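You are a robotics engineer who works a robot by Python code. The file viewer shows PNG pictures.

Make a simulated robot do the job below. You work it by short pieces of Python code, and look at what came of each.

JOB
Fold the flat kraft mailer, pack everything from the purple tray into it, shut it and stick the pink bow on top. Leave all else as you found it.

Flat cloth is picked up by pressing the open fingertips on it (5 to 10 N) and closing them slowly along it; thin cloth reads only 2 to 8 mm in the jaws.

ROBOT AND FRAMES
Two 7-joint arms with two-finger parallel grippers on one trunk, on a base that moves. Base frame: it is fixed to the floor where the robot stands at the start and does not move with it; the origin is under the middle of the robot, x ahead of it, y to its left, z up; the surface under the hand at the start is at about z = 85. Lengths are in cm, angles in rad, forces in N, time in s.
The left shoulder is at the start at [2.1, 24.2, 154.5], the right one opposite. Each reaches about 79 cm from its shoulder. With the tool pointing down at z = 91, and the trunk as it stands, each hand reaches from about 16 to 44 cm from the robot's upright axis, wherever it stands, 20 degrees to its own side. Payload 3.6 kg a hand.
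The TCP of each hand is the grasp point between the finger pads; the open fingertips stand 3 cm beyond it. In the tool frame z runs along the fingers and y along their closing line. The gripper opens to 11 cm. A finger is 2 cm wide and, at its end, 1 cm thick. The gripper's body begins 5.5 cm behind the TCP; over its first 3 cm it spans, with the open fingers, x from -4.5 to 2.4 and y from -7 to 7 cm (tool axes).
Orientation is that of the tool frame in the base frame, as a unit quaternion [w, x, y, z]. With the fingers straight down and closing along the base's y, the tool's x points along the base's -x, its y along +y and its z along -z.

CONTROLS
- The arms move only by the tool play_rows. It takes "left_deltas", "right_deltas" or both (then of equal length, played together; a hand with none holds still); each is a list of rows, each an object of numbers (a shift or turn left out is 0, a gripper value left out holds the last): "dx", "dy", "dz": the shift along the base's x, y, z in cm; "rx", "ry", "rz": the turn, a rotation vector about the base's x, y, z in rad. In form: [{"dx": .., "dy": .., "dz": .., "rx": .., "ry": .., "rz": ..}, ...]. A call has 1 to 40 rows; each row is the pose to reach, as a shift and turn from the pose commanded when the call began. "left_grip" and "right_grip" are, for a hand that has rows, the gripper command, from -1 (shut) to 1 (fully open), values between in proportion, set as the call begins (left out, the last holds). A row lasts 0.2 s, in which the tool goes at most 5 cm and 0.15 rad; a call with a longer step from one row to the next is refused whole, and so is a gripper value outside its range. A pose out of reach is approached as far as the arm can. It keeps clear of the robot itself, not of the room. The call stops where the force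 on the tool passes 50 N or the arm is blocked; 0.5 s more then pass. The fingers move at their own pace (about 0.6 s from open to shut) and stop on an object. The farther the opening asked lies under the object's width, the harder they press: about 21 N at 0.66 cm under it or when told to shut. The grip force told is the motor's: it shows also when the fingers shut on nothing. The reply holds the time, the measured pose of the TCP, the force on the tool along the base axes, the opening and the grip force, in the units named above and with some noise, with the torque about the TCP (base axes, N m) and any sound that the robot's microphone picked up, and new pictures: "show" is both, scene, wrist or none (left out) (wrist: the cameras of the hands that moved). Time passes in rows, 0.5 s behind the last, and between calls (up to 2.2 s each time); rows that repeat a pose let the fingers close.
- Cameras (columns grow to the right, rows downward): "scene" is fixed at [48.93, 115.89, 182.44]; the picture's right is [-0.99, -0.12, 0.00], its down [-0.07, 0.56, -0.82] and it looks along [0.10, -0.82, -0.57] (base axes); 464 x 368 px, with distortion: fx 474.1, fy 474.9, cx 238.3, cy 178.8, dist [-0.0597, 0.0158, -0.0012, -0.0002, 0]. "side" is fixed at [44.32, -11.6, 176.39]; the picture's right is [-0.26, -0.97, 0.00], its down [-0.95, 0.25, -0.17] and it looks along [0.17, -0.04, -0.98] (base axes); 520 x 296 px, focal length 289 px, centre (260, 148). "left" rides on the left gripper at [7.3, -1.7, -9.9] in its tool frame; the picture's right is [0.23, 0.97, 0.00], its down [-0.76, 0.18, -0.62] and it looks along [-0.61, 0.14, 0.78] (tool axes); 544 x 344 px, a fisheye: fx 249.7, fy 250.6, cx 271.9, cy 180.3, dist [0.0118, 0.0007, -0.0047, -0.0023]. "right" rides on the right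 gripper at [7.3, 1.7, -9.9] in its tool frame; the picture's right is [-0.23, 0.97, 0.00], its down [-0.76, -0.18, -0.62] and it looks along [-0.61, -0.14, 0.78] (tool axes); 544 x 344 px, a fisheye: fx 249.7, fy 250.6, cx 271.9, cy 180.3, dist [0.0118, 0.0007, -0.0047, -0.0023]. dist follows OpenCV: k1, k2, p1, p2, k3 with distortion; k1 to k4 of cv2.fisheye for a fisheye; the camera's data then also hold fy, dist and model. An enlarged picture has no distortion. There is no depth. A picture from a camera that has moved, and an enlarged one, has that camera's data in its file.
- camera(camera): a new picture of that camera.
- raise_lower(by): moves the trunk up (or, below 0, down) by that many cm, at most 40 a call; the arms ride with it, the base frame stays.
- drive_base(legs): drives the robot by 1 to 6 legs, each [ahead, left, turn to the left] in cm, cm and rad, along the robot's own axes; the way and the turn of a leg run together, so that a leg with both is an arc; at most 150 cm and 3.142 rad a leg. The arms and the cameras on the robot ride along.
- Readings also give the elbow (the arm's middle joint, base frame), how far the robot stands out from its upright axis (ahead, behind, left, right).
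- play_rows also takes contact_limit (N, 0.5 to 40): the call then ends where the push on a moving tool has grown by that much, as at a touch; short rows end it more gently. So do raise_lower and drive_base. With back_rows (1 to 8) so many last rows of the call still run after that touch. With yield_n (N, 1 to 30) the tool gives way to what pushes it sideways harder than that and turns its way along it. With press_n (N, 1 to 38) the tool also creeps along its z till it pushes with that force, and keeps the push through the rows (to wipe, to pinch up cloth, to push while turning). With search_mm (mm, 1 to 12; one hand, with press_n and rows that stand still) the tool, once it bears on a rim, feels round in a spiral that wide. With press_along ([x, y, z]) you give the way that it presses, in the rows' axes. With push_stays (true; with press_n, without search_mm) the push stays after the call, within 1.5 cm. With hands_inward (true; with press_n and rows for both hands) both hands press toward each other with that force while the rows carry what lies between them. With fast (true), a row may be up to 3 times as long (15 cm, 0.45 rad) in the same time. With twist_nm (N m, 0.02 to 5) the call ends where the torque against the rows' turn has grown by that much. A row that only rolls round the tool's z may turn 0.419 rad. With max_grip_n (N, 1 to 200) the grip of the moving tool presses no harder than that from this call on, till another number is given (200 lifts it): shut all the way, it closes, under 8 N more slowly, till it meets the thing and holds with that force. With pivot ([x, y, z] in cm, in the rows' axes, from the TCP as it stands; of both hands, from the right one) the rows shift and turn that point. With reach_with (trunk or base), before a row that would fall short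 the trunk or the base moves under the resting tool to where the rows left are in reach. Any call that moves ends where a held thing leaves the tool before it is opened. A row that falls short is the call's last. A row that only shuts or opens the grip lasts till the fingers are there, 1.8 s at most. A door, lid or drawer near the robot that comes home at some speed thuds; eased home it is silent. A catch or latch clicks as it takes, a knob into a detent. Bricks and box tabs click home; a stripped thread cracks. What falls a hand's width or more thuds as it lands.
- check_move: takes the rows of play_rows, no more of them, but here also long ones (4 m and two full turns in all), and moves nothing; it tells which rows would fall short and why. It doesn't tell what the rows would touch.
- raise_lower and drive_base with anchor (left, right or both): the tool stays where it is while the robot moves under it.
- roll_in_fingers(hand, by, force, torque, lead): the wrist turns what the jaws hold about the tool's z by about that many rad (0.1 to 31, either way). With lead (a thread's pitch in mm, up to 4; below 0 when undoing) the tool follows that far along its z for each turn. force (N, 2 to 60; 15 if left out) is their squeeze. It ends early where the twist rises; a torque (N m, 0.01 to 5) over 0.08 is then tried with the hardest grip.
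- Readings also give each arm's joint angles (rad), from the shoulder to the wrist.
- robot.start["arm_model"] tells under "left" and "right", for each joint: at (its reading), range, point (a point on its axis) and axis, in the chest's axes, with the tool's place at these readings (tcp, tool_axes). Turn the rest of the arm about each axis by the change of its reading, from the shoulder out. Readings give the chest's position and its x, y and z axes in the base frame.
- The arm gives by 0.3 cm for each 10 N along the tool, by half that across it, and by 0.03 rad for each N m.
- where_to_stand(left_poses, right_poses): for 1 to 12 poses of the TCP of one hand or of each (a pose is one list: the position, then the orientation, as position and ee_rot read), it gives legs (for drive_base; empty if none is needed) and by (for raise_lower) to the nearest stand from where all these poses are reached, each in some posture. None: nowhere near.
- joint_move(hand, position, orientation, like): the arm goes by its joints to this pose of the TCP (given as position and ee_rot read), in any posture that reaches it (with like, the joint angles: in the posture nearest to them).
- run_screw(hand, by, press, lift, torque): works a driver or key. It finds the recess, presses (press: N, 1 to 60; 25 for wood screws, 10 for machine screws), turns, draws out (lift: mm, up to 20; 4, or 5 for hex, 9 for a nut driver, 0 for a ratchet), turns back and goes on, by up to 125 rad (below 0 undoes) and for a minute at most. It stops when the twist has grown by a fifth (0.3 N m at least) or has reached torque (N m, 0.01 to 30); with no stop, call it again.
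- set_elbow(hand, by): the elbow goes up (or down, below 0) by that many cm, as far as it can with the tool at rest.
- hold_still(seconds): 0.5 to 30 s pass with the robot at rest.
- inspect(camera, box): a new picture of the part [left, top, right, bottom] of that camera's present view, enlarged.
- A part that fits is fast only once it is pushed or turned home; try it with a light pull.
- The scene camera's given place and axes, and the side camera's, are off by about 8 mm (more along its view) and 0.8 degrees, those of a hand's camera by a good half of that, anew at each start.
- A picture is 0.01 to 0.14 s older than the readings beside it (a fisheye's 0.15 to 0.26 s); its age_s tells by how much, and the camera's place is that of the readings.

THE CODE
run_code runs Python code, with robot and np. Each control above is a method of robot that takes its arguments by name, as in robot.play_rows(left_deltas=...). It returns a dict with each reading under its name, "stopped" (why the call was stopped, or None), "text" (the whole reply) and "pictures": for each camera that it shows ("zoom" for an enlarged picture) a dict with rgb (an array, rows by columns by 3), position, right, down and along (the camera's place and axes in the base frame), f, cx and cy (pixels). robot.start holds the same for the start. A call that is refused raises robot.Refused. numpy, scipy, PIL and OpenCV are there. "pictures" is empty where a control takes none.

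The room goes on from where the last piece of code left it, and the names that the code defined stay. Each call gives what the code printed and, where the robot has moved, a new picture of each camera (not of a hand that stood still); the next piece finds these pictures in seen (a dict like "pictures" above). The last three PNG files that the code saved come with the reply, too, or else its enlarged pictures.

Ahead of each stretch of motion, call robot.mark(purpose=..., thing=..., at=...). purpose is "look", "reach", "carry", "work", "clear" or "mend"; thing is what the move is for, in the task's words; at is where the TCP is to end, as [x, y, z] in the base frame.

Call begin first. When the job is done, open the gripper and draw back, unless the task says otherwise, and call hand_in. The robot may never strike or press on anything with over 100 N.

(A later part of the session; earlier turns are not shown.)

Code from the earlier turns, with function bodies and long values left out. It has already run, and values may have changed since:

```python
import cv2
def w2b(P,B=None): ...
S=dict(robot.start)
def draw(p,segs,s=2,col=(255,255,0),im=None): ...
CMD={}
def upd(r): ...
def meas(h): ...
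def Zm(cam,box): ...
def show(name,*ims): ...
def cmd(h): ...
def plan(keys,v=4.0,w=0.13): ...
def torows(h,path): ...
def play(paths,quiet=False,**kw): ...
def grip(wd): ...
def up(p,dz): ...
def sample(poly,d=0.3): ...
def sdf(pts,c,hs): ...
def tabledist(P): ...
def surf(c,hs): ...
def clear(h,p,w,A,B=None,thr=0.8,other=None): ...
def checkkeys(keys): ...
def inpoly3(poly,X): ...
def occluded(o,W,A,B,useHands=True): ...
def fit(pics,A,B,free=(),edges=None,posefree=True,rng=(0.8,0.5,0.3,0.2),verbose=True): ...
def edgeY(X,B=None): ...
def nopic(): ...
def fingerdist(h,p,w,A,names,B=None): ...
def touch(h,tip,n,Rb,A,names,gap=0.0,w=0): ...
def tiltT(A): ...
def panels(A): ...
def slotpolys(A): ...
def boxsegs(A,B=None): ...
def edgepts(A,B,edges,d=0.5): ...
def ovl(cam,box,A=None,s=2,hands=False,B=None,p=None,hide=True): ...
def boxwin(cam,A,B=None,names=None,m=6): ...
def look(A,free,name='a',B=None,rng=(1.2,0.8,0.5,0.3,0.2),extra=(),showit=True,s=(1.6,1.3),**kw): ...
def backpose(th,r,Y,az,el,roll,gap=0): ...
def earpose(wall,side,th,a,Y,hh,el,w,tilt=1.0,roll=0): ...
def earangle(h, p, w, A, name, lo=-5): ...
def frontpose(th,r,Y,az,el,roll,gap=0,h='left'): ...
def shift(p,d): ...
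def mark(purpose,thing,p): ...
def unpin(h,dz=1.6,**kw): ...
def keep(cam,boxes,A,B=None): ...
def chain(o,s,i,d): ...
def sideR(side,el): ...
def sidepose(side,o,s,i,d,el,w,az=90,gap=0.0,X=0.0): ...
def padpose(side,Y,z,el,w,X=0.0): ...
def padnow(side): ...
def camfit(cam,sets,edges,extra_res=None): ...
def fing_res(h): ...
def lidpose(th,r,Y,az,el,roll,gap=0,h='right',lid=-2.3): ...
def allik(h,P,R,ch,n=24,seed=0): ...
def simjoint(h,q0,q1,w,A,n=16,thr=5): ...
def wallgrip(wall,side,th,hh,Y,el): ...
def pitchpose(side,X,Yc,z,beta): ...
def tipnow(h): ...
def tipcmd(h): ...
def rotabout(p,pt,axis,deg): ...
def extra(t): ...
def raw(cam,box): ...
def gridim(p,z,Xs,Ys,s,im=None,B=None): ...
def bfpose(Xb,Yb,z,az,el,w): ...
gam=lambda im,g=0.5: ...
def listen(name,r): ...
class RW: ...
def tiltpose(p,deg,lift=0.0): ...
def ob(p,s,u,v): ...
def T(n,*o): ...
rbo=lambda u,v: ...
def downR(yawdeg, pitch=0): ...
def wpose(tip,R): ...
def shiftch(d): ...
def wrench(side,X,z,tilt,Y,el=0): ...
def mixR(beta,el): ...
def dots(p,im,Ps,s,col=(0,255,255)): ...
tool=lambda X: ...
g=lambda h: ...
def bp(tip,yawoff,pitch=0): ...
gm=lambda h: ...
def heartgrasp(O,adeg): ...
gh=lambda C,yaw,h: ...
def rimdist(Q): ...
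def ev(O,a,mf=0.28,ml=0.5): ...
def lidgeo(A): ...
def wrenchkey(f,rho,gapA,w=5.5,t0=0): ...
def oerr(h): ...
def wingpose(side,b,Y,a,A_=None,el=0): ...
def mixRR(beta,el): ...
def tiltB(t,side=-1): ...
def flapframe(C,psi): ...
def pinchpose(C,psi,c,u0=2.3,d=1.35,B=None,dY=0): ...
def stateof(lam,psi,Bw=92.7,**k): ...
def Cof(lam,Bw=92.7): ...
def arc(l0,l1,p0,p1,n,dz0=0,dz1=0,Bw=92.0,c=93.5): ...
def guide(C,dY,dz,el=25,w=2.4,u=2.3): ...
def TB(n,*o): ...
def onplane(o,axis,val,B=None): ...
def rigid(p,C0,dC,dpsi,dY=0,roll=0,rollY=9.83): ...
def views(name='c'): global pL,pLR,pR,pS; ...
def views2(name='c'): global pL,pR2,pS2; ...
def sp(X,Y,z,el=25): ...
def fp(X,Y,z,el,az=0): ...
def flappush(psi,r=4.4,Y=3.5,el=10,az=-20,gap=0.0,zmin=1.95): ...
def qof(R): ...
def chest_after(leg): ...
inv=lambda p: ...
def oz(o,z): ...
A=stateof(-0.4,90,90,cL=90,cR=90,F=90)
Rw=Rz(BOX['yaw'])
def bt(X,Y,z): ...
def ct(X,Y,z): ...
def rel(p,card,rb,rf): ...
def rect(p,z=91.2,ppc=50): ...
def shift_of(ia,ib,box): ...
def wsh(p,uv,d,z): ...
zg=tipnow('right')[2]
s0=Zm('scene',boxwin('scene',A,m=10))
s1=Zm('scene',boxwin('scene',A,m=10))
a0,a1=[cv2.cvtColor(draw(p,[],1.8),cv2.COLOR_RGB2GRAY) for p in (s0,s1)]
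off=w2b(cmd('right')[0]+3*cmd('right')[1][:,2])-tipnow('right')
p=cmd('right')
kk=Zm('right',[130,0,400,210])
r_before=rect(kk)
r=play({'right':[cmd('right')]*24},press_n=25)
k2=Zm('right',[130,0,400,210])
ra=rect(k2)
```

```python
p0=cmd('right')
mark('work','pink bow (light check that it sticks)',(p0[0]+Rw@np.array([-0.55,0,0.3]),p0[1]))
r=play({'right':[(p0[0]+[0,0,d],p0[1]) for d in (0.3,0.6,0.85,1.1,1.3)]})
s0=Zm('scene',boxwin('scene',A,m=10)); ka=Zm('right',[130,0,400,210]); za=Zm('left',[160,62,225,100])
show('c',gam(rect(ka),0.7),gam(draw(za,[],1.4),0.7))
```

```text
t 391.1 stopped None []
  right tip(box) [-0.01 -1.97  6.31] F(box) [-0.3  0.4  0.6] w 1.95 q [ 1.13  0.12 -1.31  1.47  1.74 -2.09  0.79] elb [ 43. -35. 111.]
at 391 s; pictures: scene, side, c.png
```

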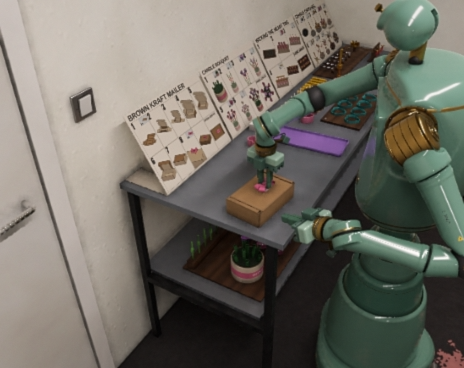

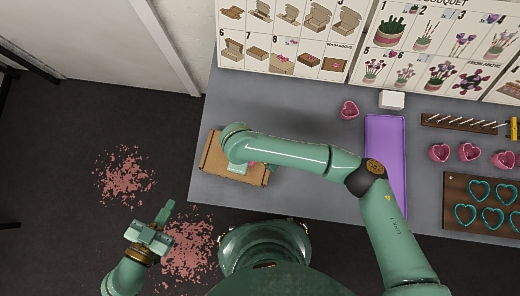

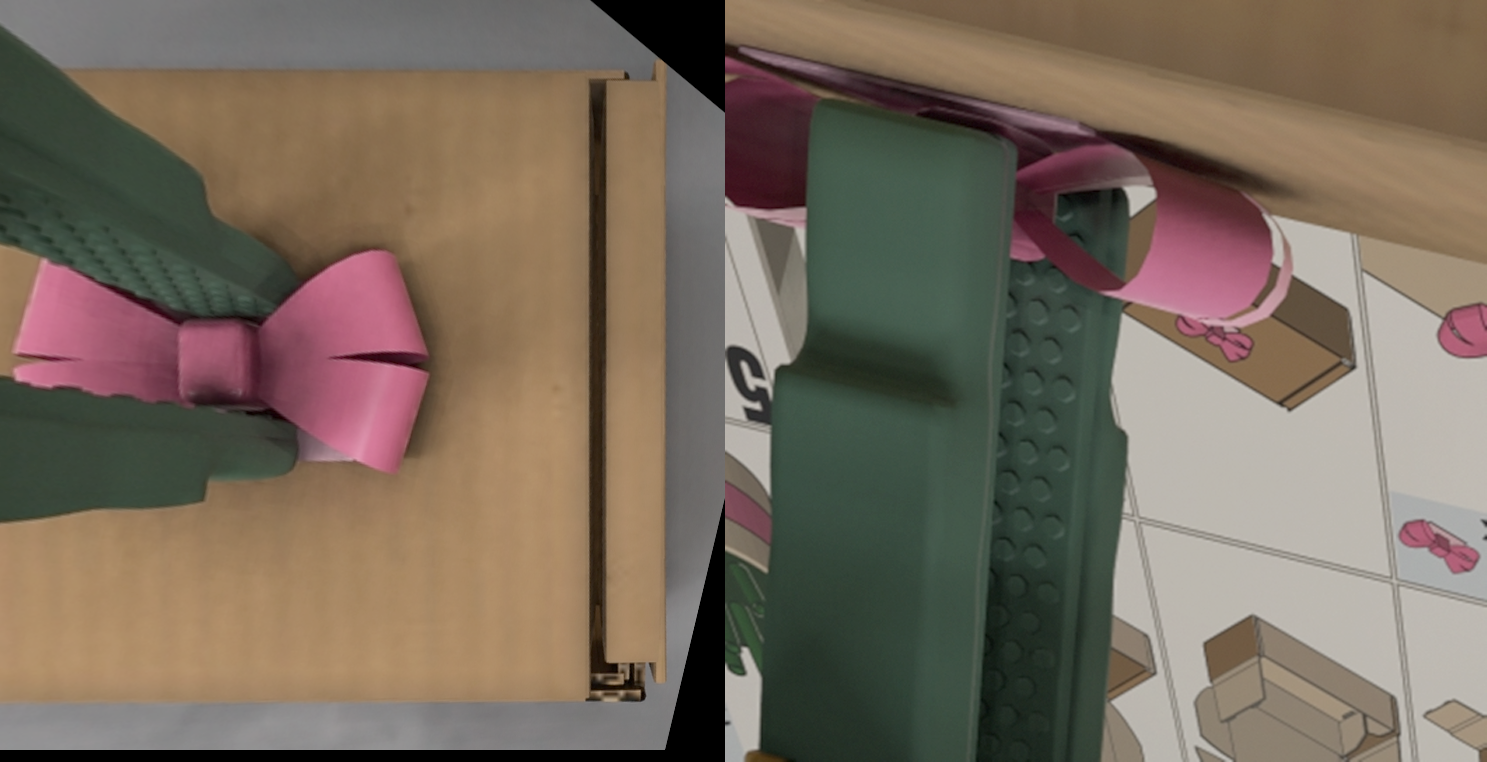

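```python
p2=cmd('right')
r=play({'right':[(p2[0]+Rw@np.array([-d,0,0]),p2[1]) for d in (0.15,0.3,0.42,0.52,0.52,0.52)]}); print(extra(r['text']),np.array(S.get('right_mean force'))@Rw)
s1=Zm('scene',boxwin('scene',A,m=10)); kb=Zm('right',[130,0,400,210])
a0,a1=[cv2.cvtColor(draw(p,[],1.8),cv2.COLOR_RGB2GRAY) for p in (s0,s1)]
L=wsh(s0,(420,460),shift_of(a0,a1,(385,430,455,495)),91.2); R_=wsh(s0,(705,207),shift_of(a0,a1,(675,185,740,235)),91.2); Bw_=wsh(s0,(400,250),shift_of(a0,a1,(372,232,440,272)),92.0)
print('left',L[:2].round(2),'right',R_[:2].round(2),'box at bow %.2f'%(L[0]+(R_[0]-L[0])*0.53),'bow left loop',Bw_[:2].round(2))
show('c',gam(rect(ka),0.7),gam(rect(kb),0.7)); show('d',gam(np.dstack([a0,a1,a1]),0.7))
```

```text
t 392.5 stopped None []
  right tip(box) [-0.44 -1.92  6.26] F(box) [1.1 0.3 0.5] w 1.96 q [ 1.13  0.11 -1.32  1.49  1.74 -2.09  0.8 ] elb [ 43. -35. 111.]
[] [0.66  0.055 0.67 ]
left [-0.2   0.06] right [-0.42  0.06] box at bow -0.31 bow left loop [-0.3  -0.01]
at 393 s; pictures: scene, right, side, c.png, d.png
```

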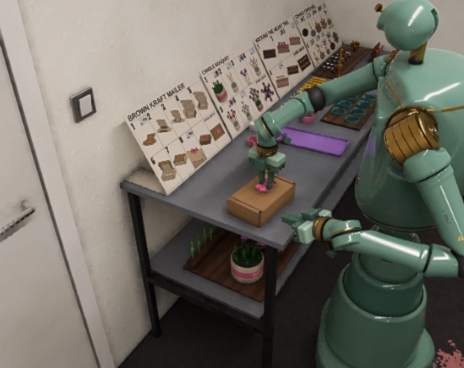

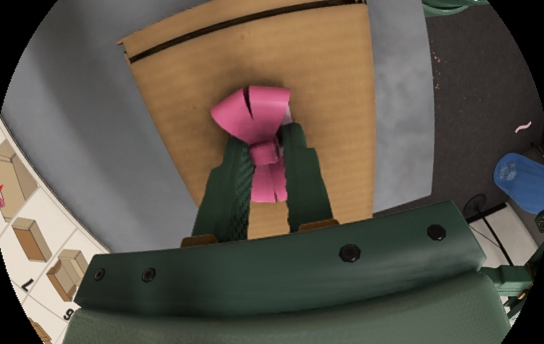

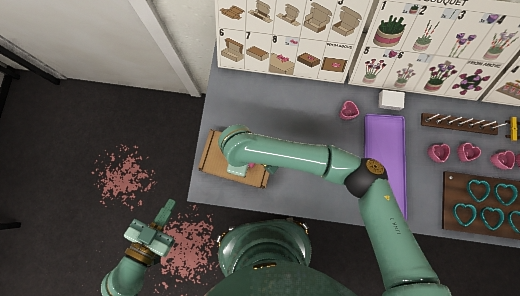

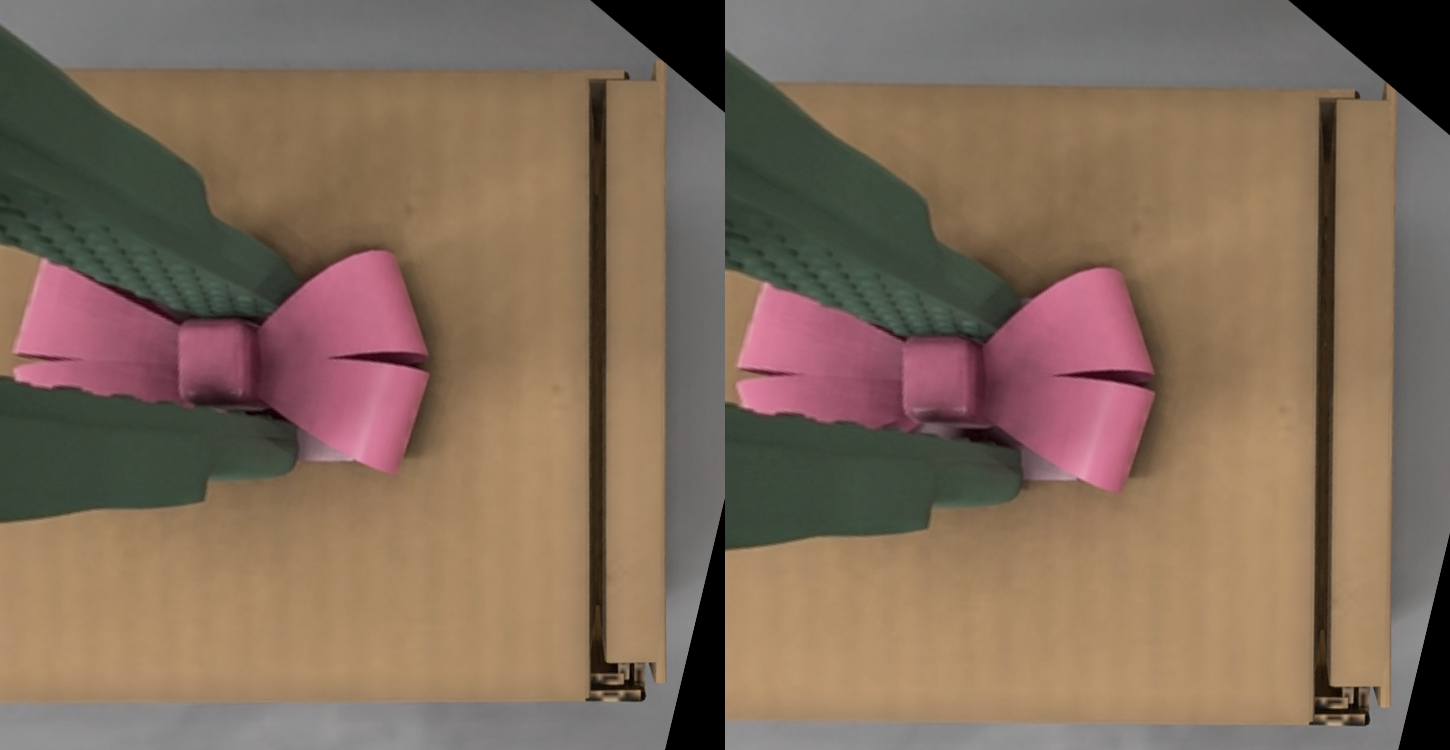

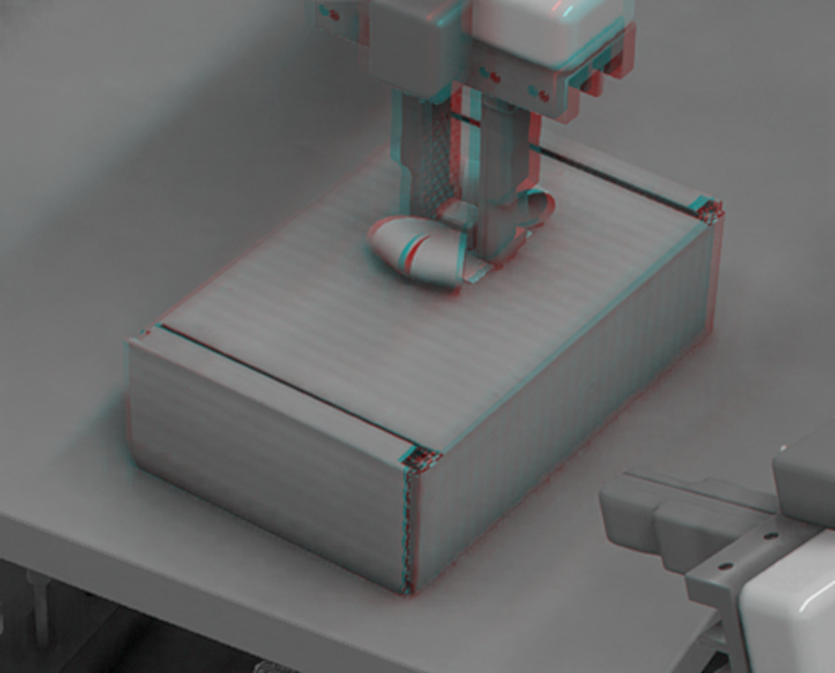

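```python
CMD['right']=meas('right'); P,R=cmd('right')
ks=[(P+Rw@np.array([0.12,0,0]),R),(P+np.array([0,0,0.6])+Rw@np.array([0.15,0,0]),R),(P+np.array([0,0,4.5])+Rw@np.array([0.15,0,0]),R),(P+np.array([0,0,10])+Rw@np.array([-3,-8,0]),R),(P+np.array([0,0,12])+Rw@np.array([-6,-19,0]),R)]
pp=plan({'right':ks},v=[0.05,0.6,2.0,3.6,4]); c=robot.check_move(right_deltas=torows('right',pp['right'])); print(c['text'])
if 'every row is in reach' in c['text']:
    mark('clear','pink bow and mailer',ks[-1])
    r=play(pp,right_grip=grip(5.0)); print(extra(r['text']))
    s4=Zm('scene',boxwin('scene',A,m=10)); ps=Zm('side',boxwin('side',A)); lA=Zm('left',[100,0,300,110])
    show('c',gam(draw(ps,[],2.0),0.8),gam(draw(s4,[],1.8),0.7)); show('d',gam(draw(lA,[],1.6),0.7))
```

```text
every row is in reach
t 395.8 stopped None []
  right tip(box) [ -6.42 -20.93  18.18] F(box) [-0.3 -1.1  0.2] w 4.97 q [ 1.39  0.69 -1.34  2.39  2.23 -2.18  1.25] elb [ 39. -52. 120.]
[]
at 396 s; pictures: scene, right, side, c.png, d.png
```

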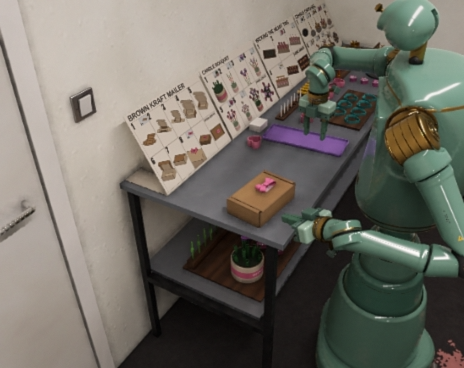

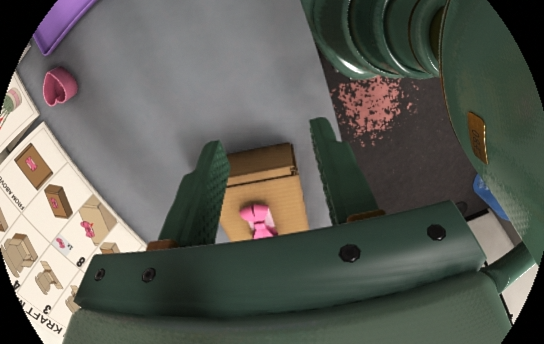

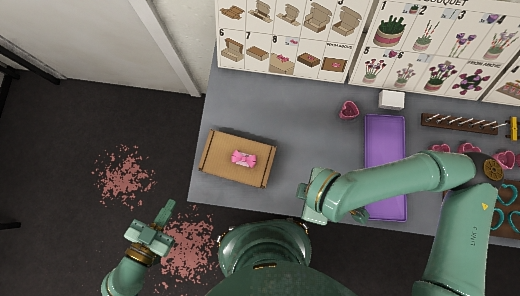

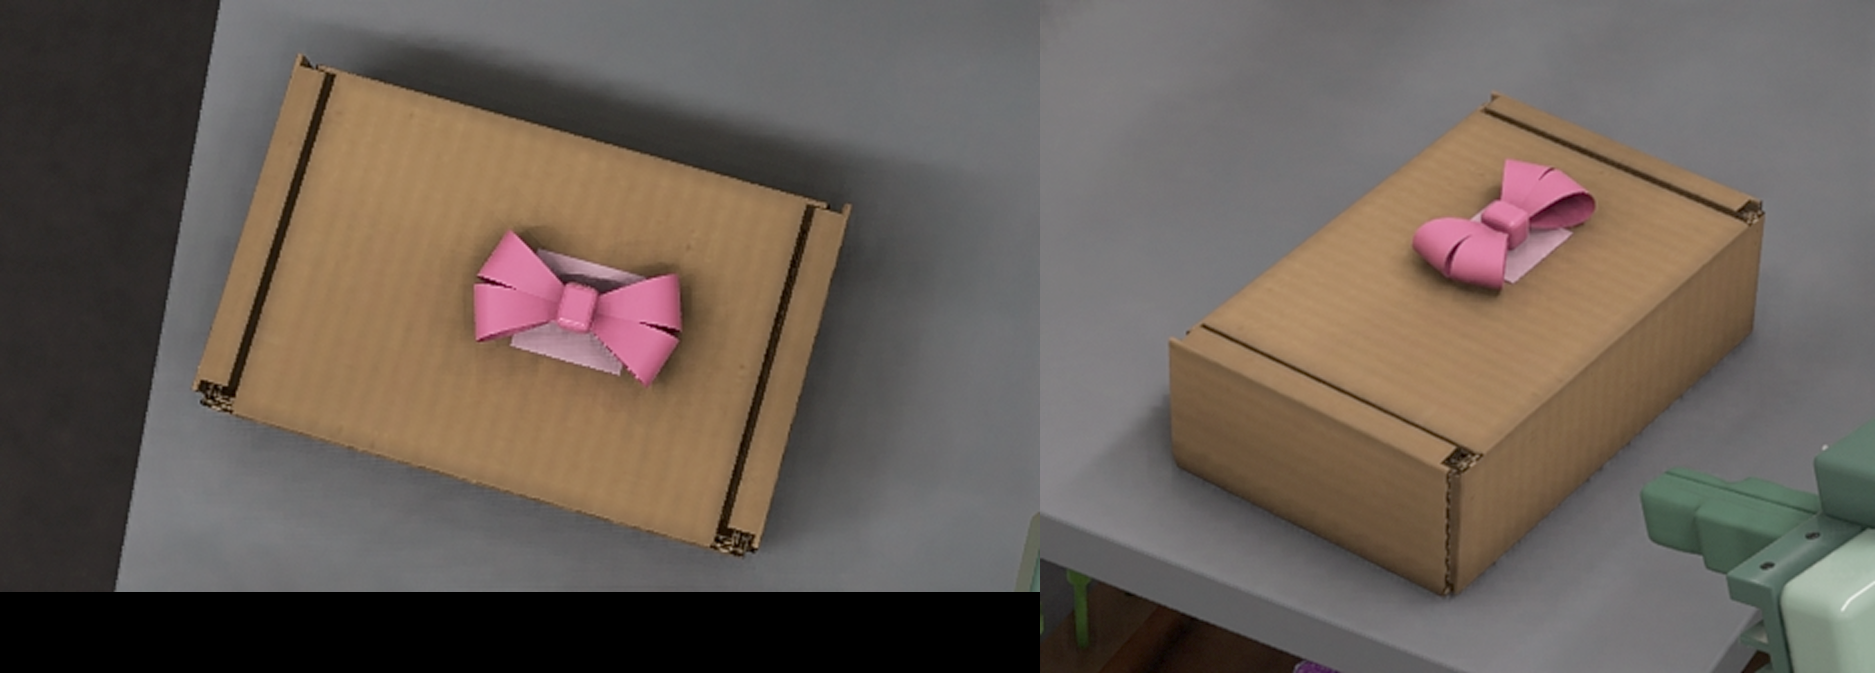

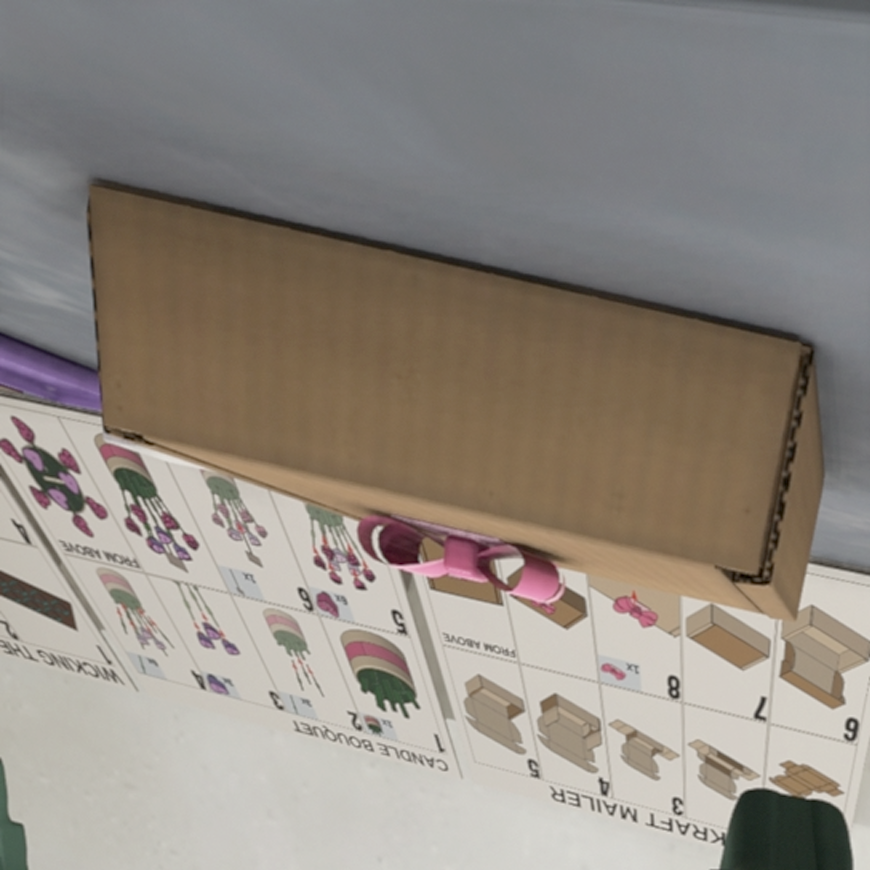

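```python
mark('clear','mailer',meas('left'))
CMD['left']=meas('left'); r=play({'left':[cmd('left')]},left_grip=grip(5.0))
r=upd(robot.hold_still(seconds=5)); print(extra(r['text']))
s5=Zm('scene',boxwin('scene',A,m=10)); a4,a5=[cv2.cvtColor(draw(p,[],1.8),cv2.COLOR_RGB2GRAY) for p in (s4,s5)]
now={c:robot.camera(camera=c)['pictures'][c]['rgb'] for c in ('side','scene')}
def ov(c,s):
    g0,g1=[cv2.cvtColor(np.asarray(x,np.uint8),cv2.COLOR_RGB2GRAY) for x in (robot.start['pictures'][c]['rgb'],now[c])]
    return cv2.resize(gam(np.dstack([g0,g1,g1]),0.7),None,fx=s,fy=s,interpolation=cv2.INTER_CUBIC)
show('c',ov('side',2.1),ov('scene',1.7))
zl=Zm('left',[255,35,300,85]); show('d',gam(np.dstack([a4,a5,a5]),0.7),gam(draw(zl,[],1.4),0.6))
```

```text
t 396.6 stopped None []
  left tip(box) [-16.77  13.04  11.04] F(box) [ 0.3 -0.6  0.1] w 5.0 q [-0.65  0.36  0.22  2.39 -2.09  0.7   2.09] elb [  6.  31. 103.]
[]
at 402 s; pictures: scene, left, side, c.png, d.png
```

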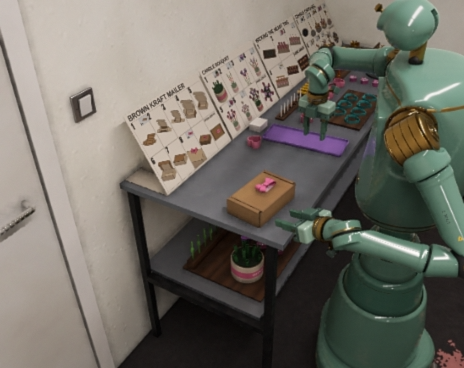

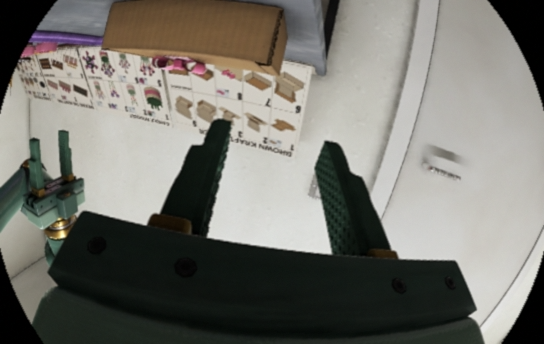

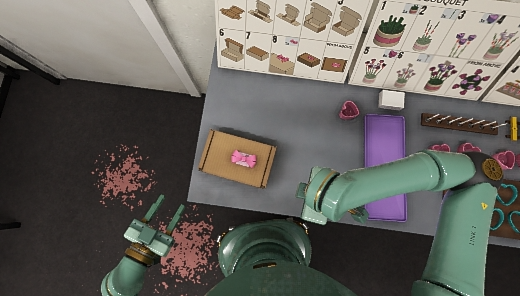

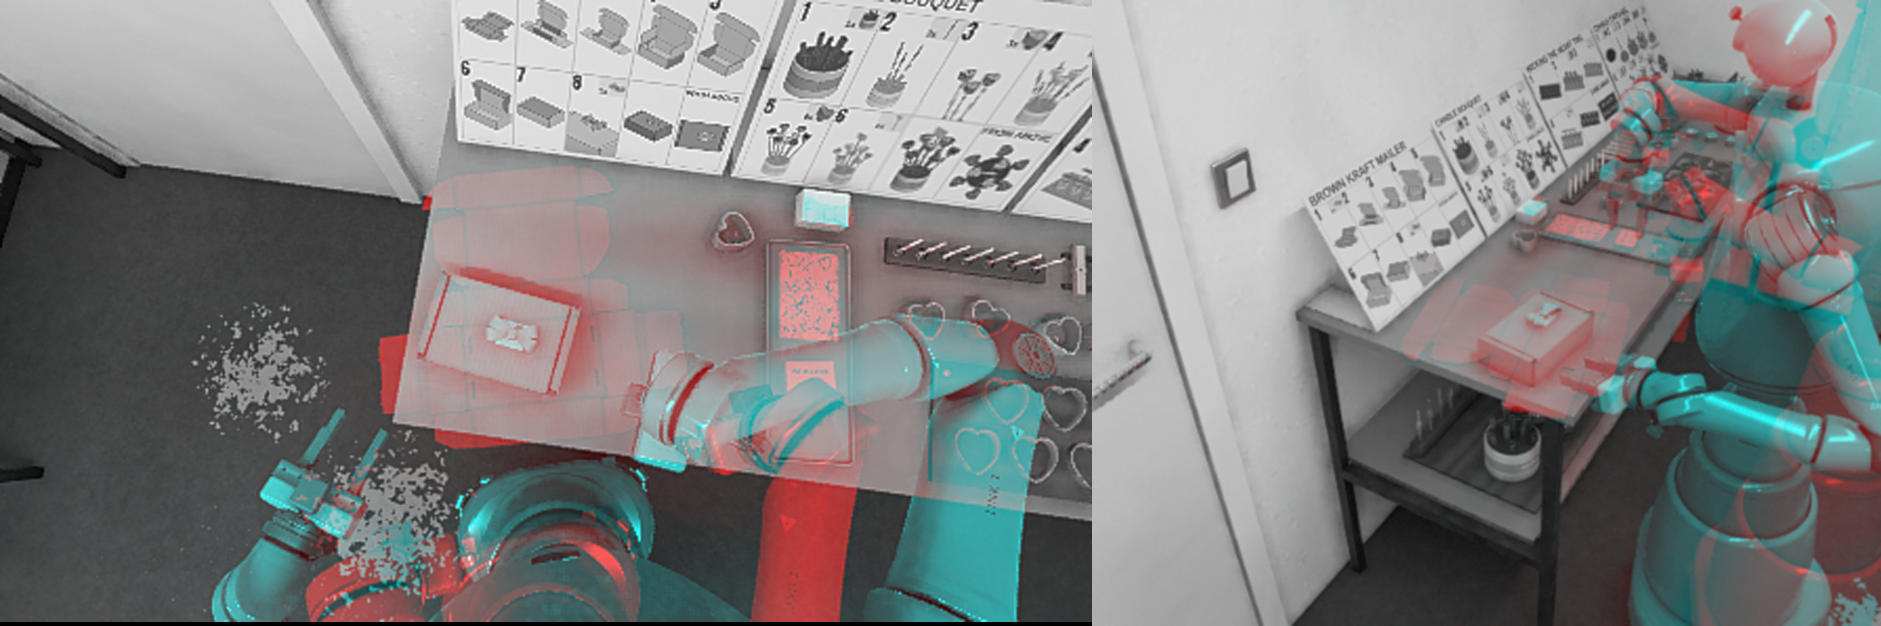

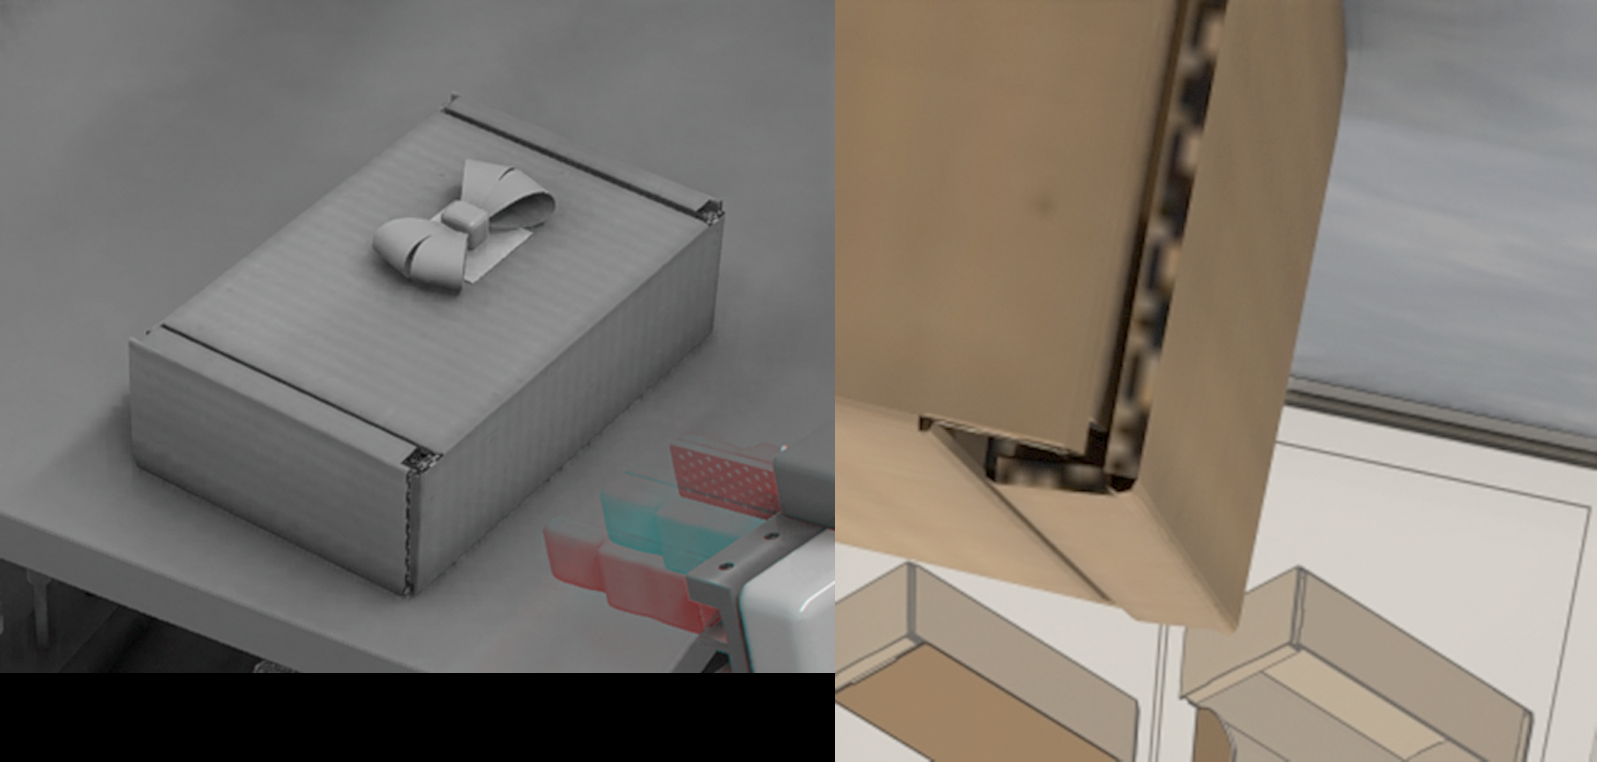

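Request:
hand_in()

```text
Handed in.
```

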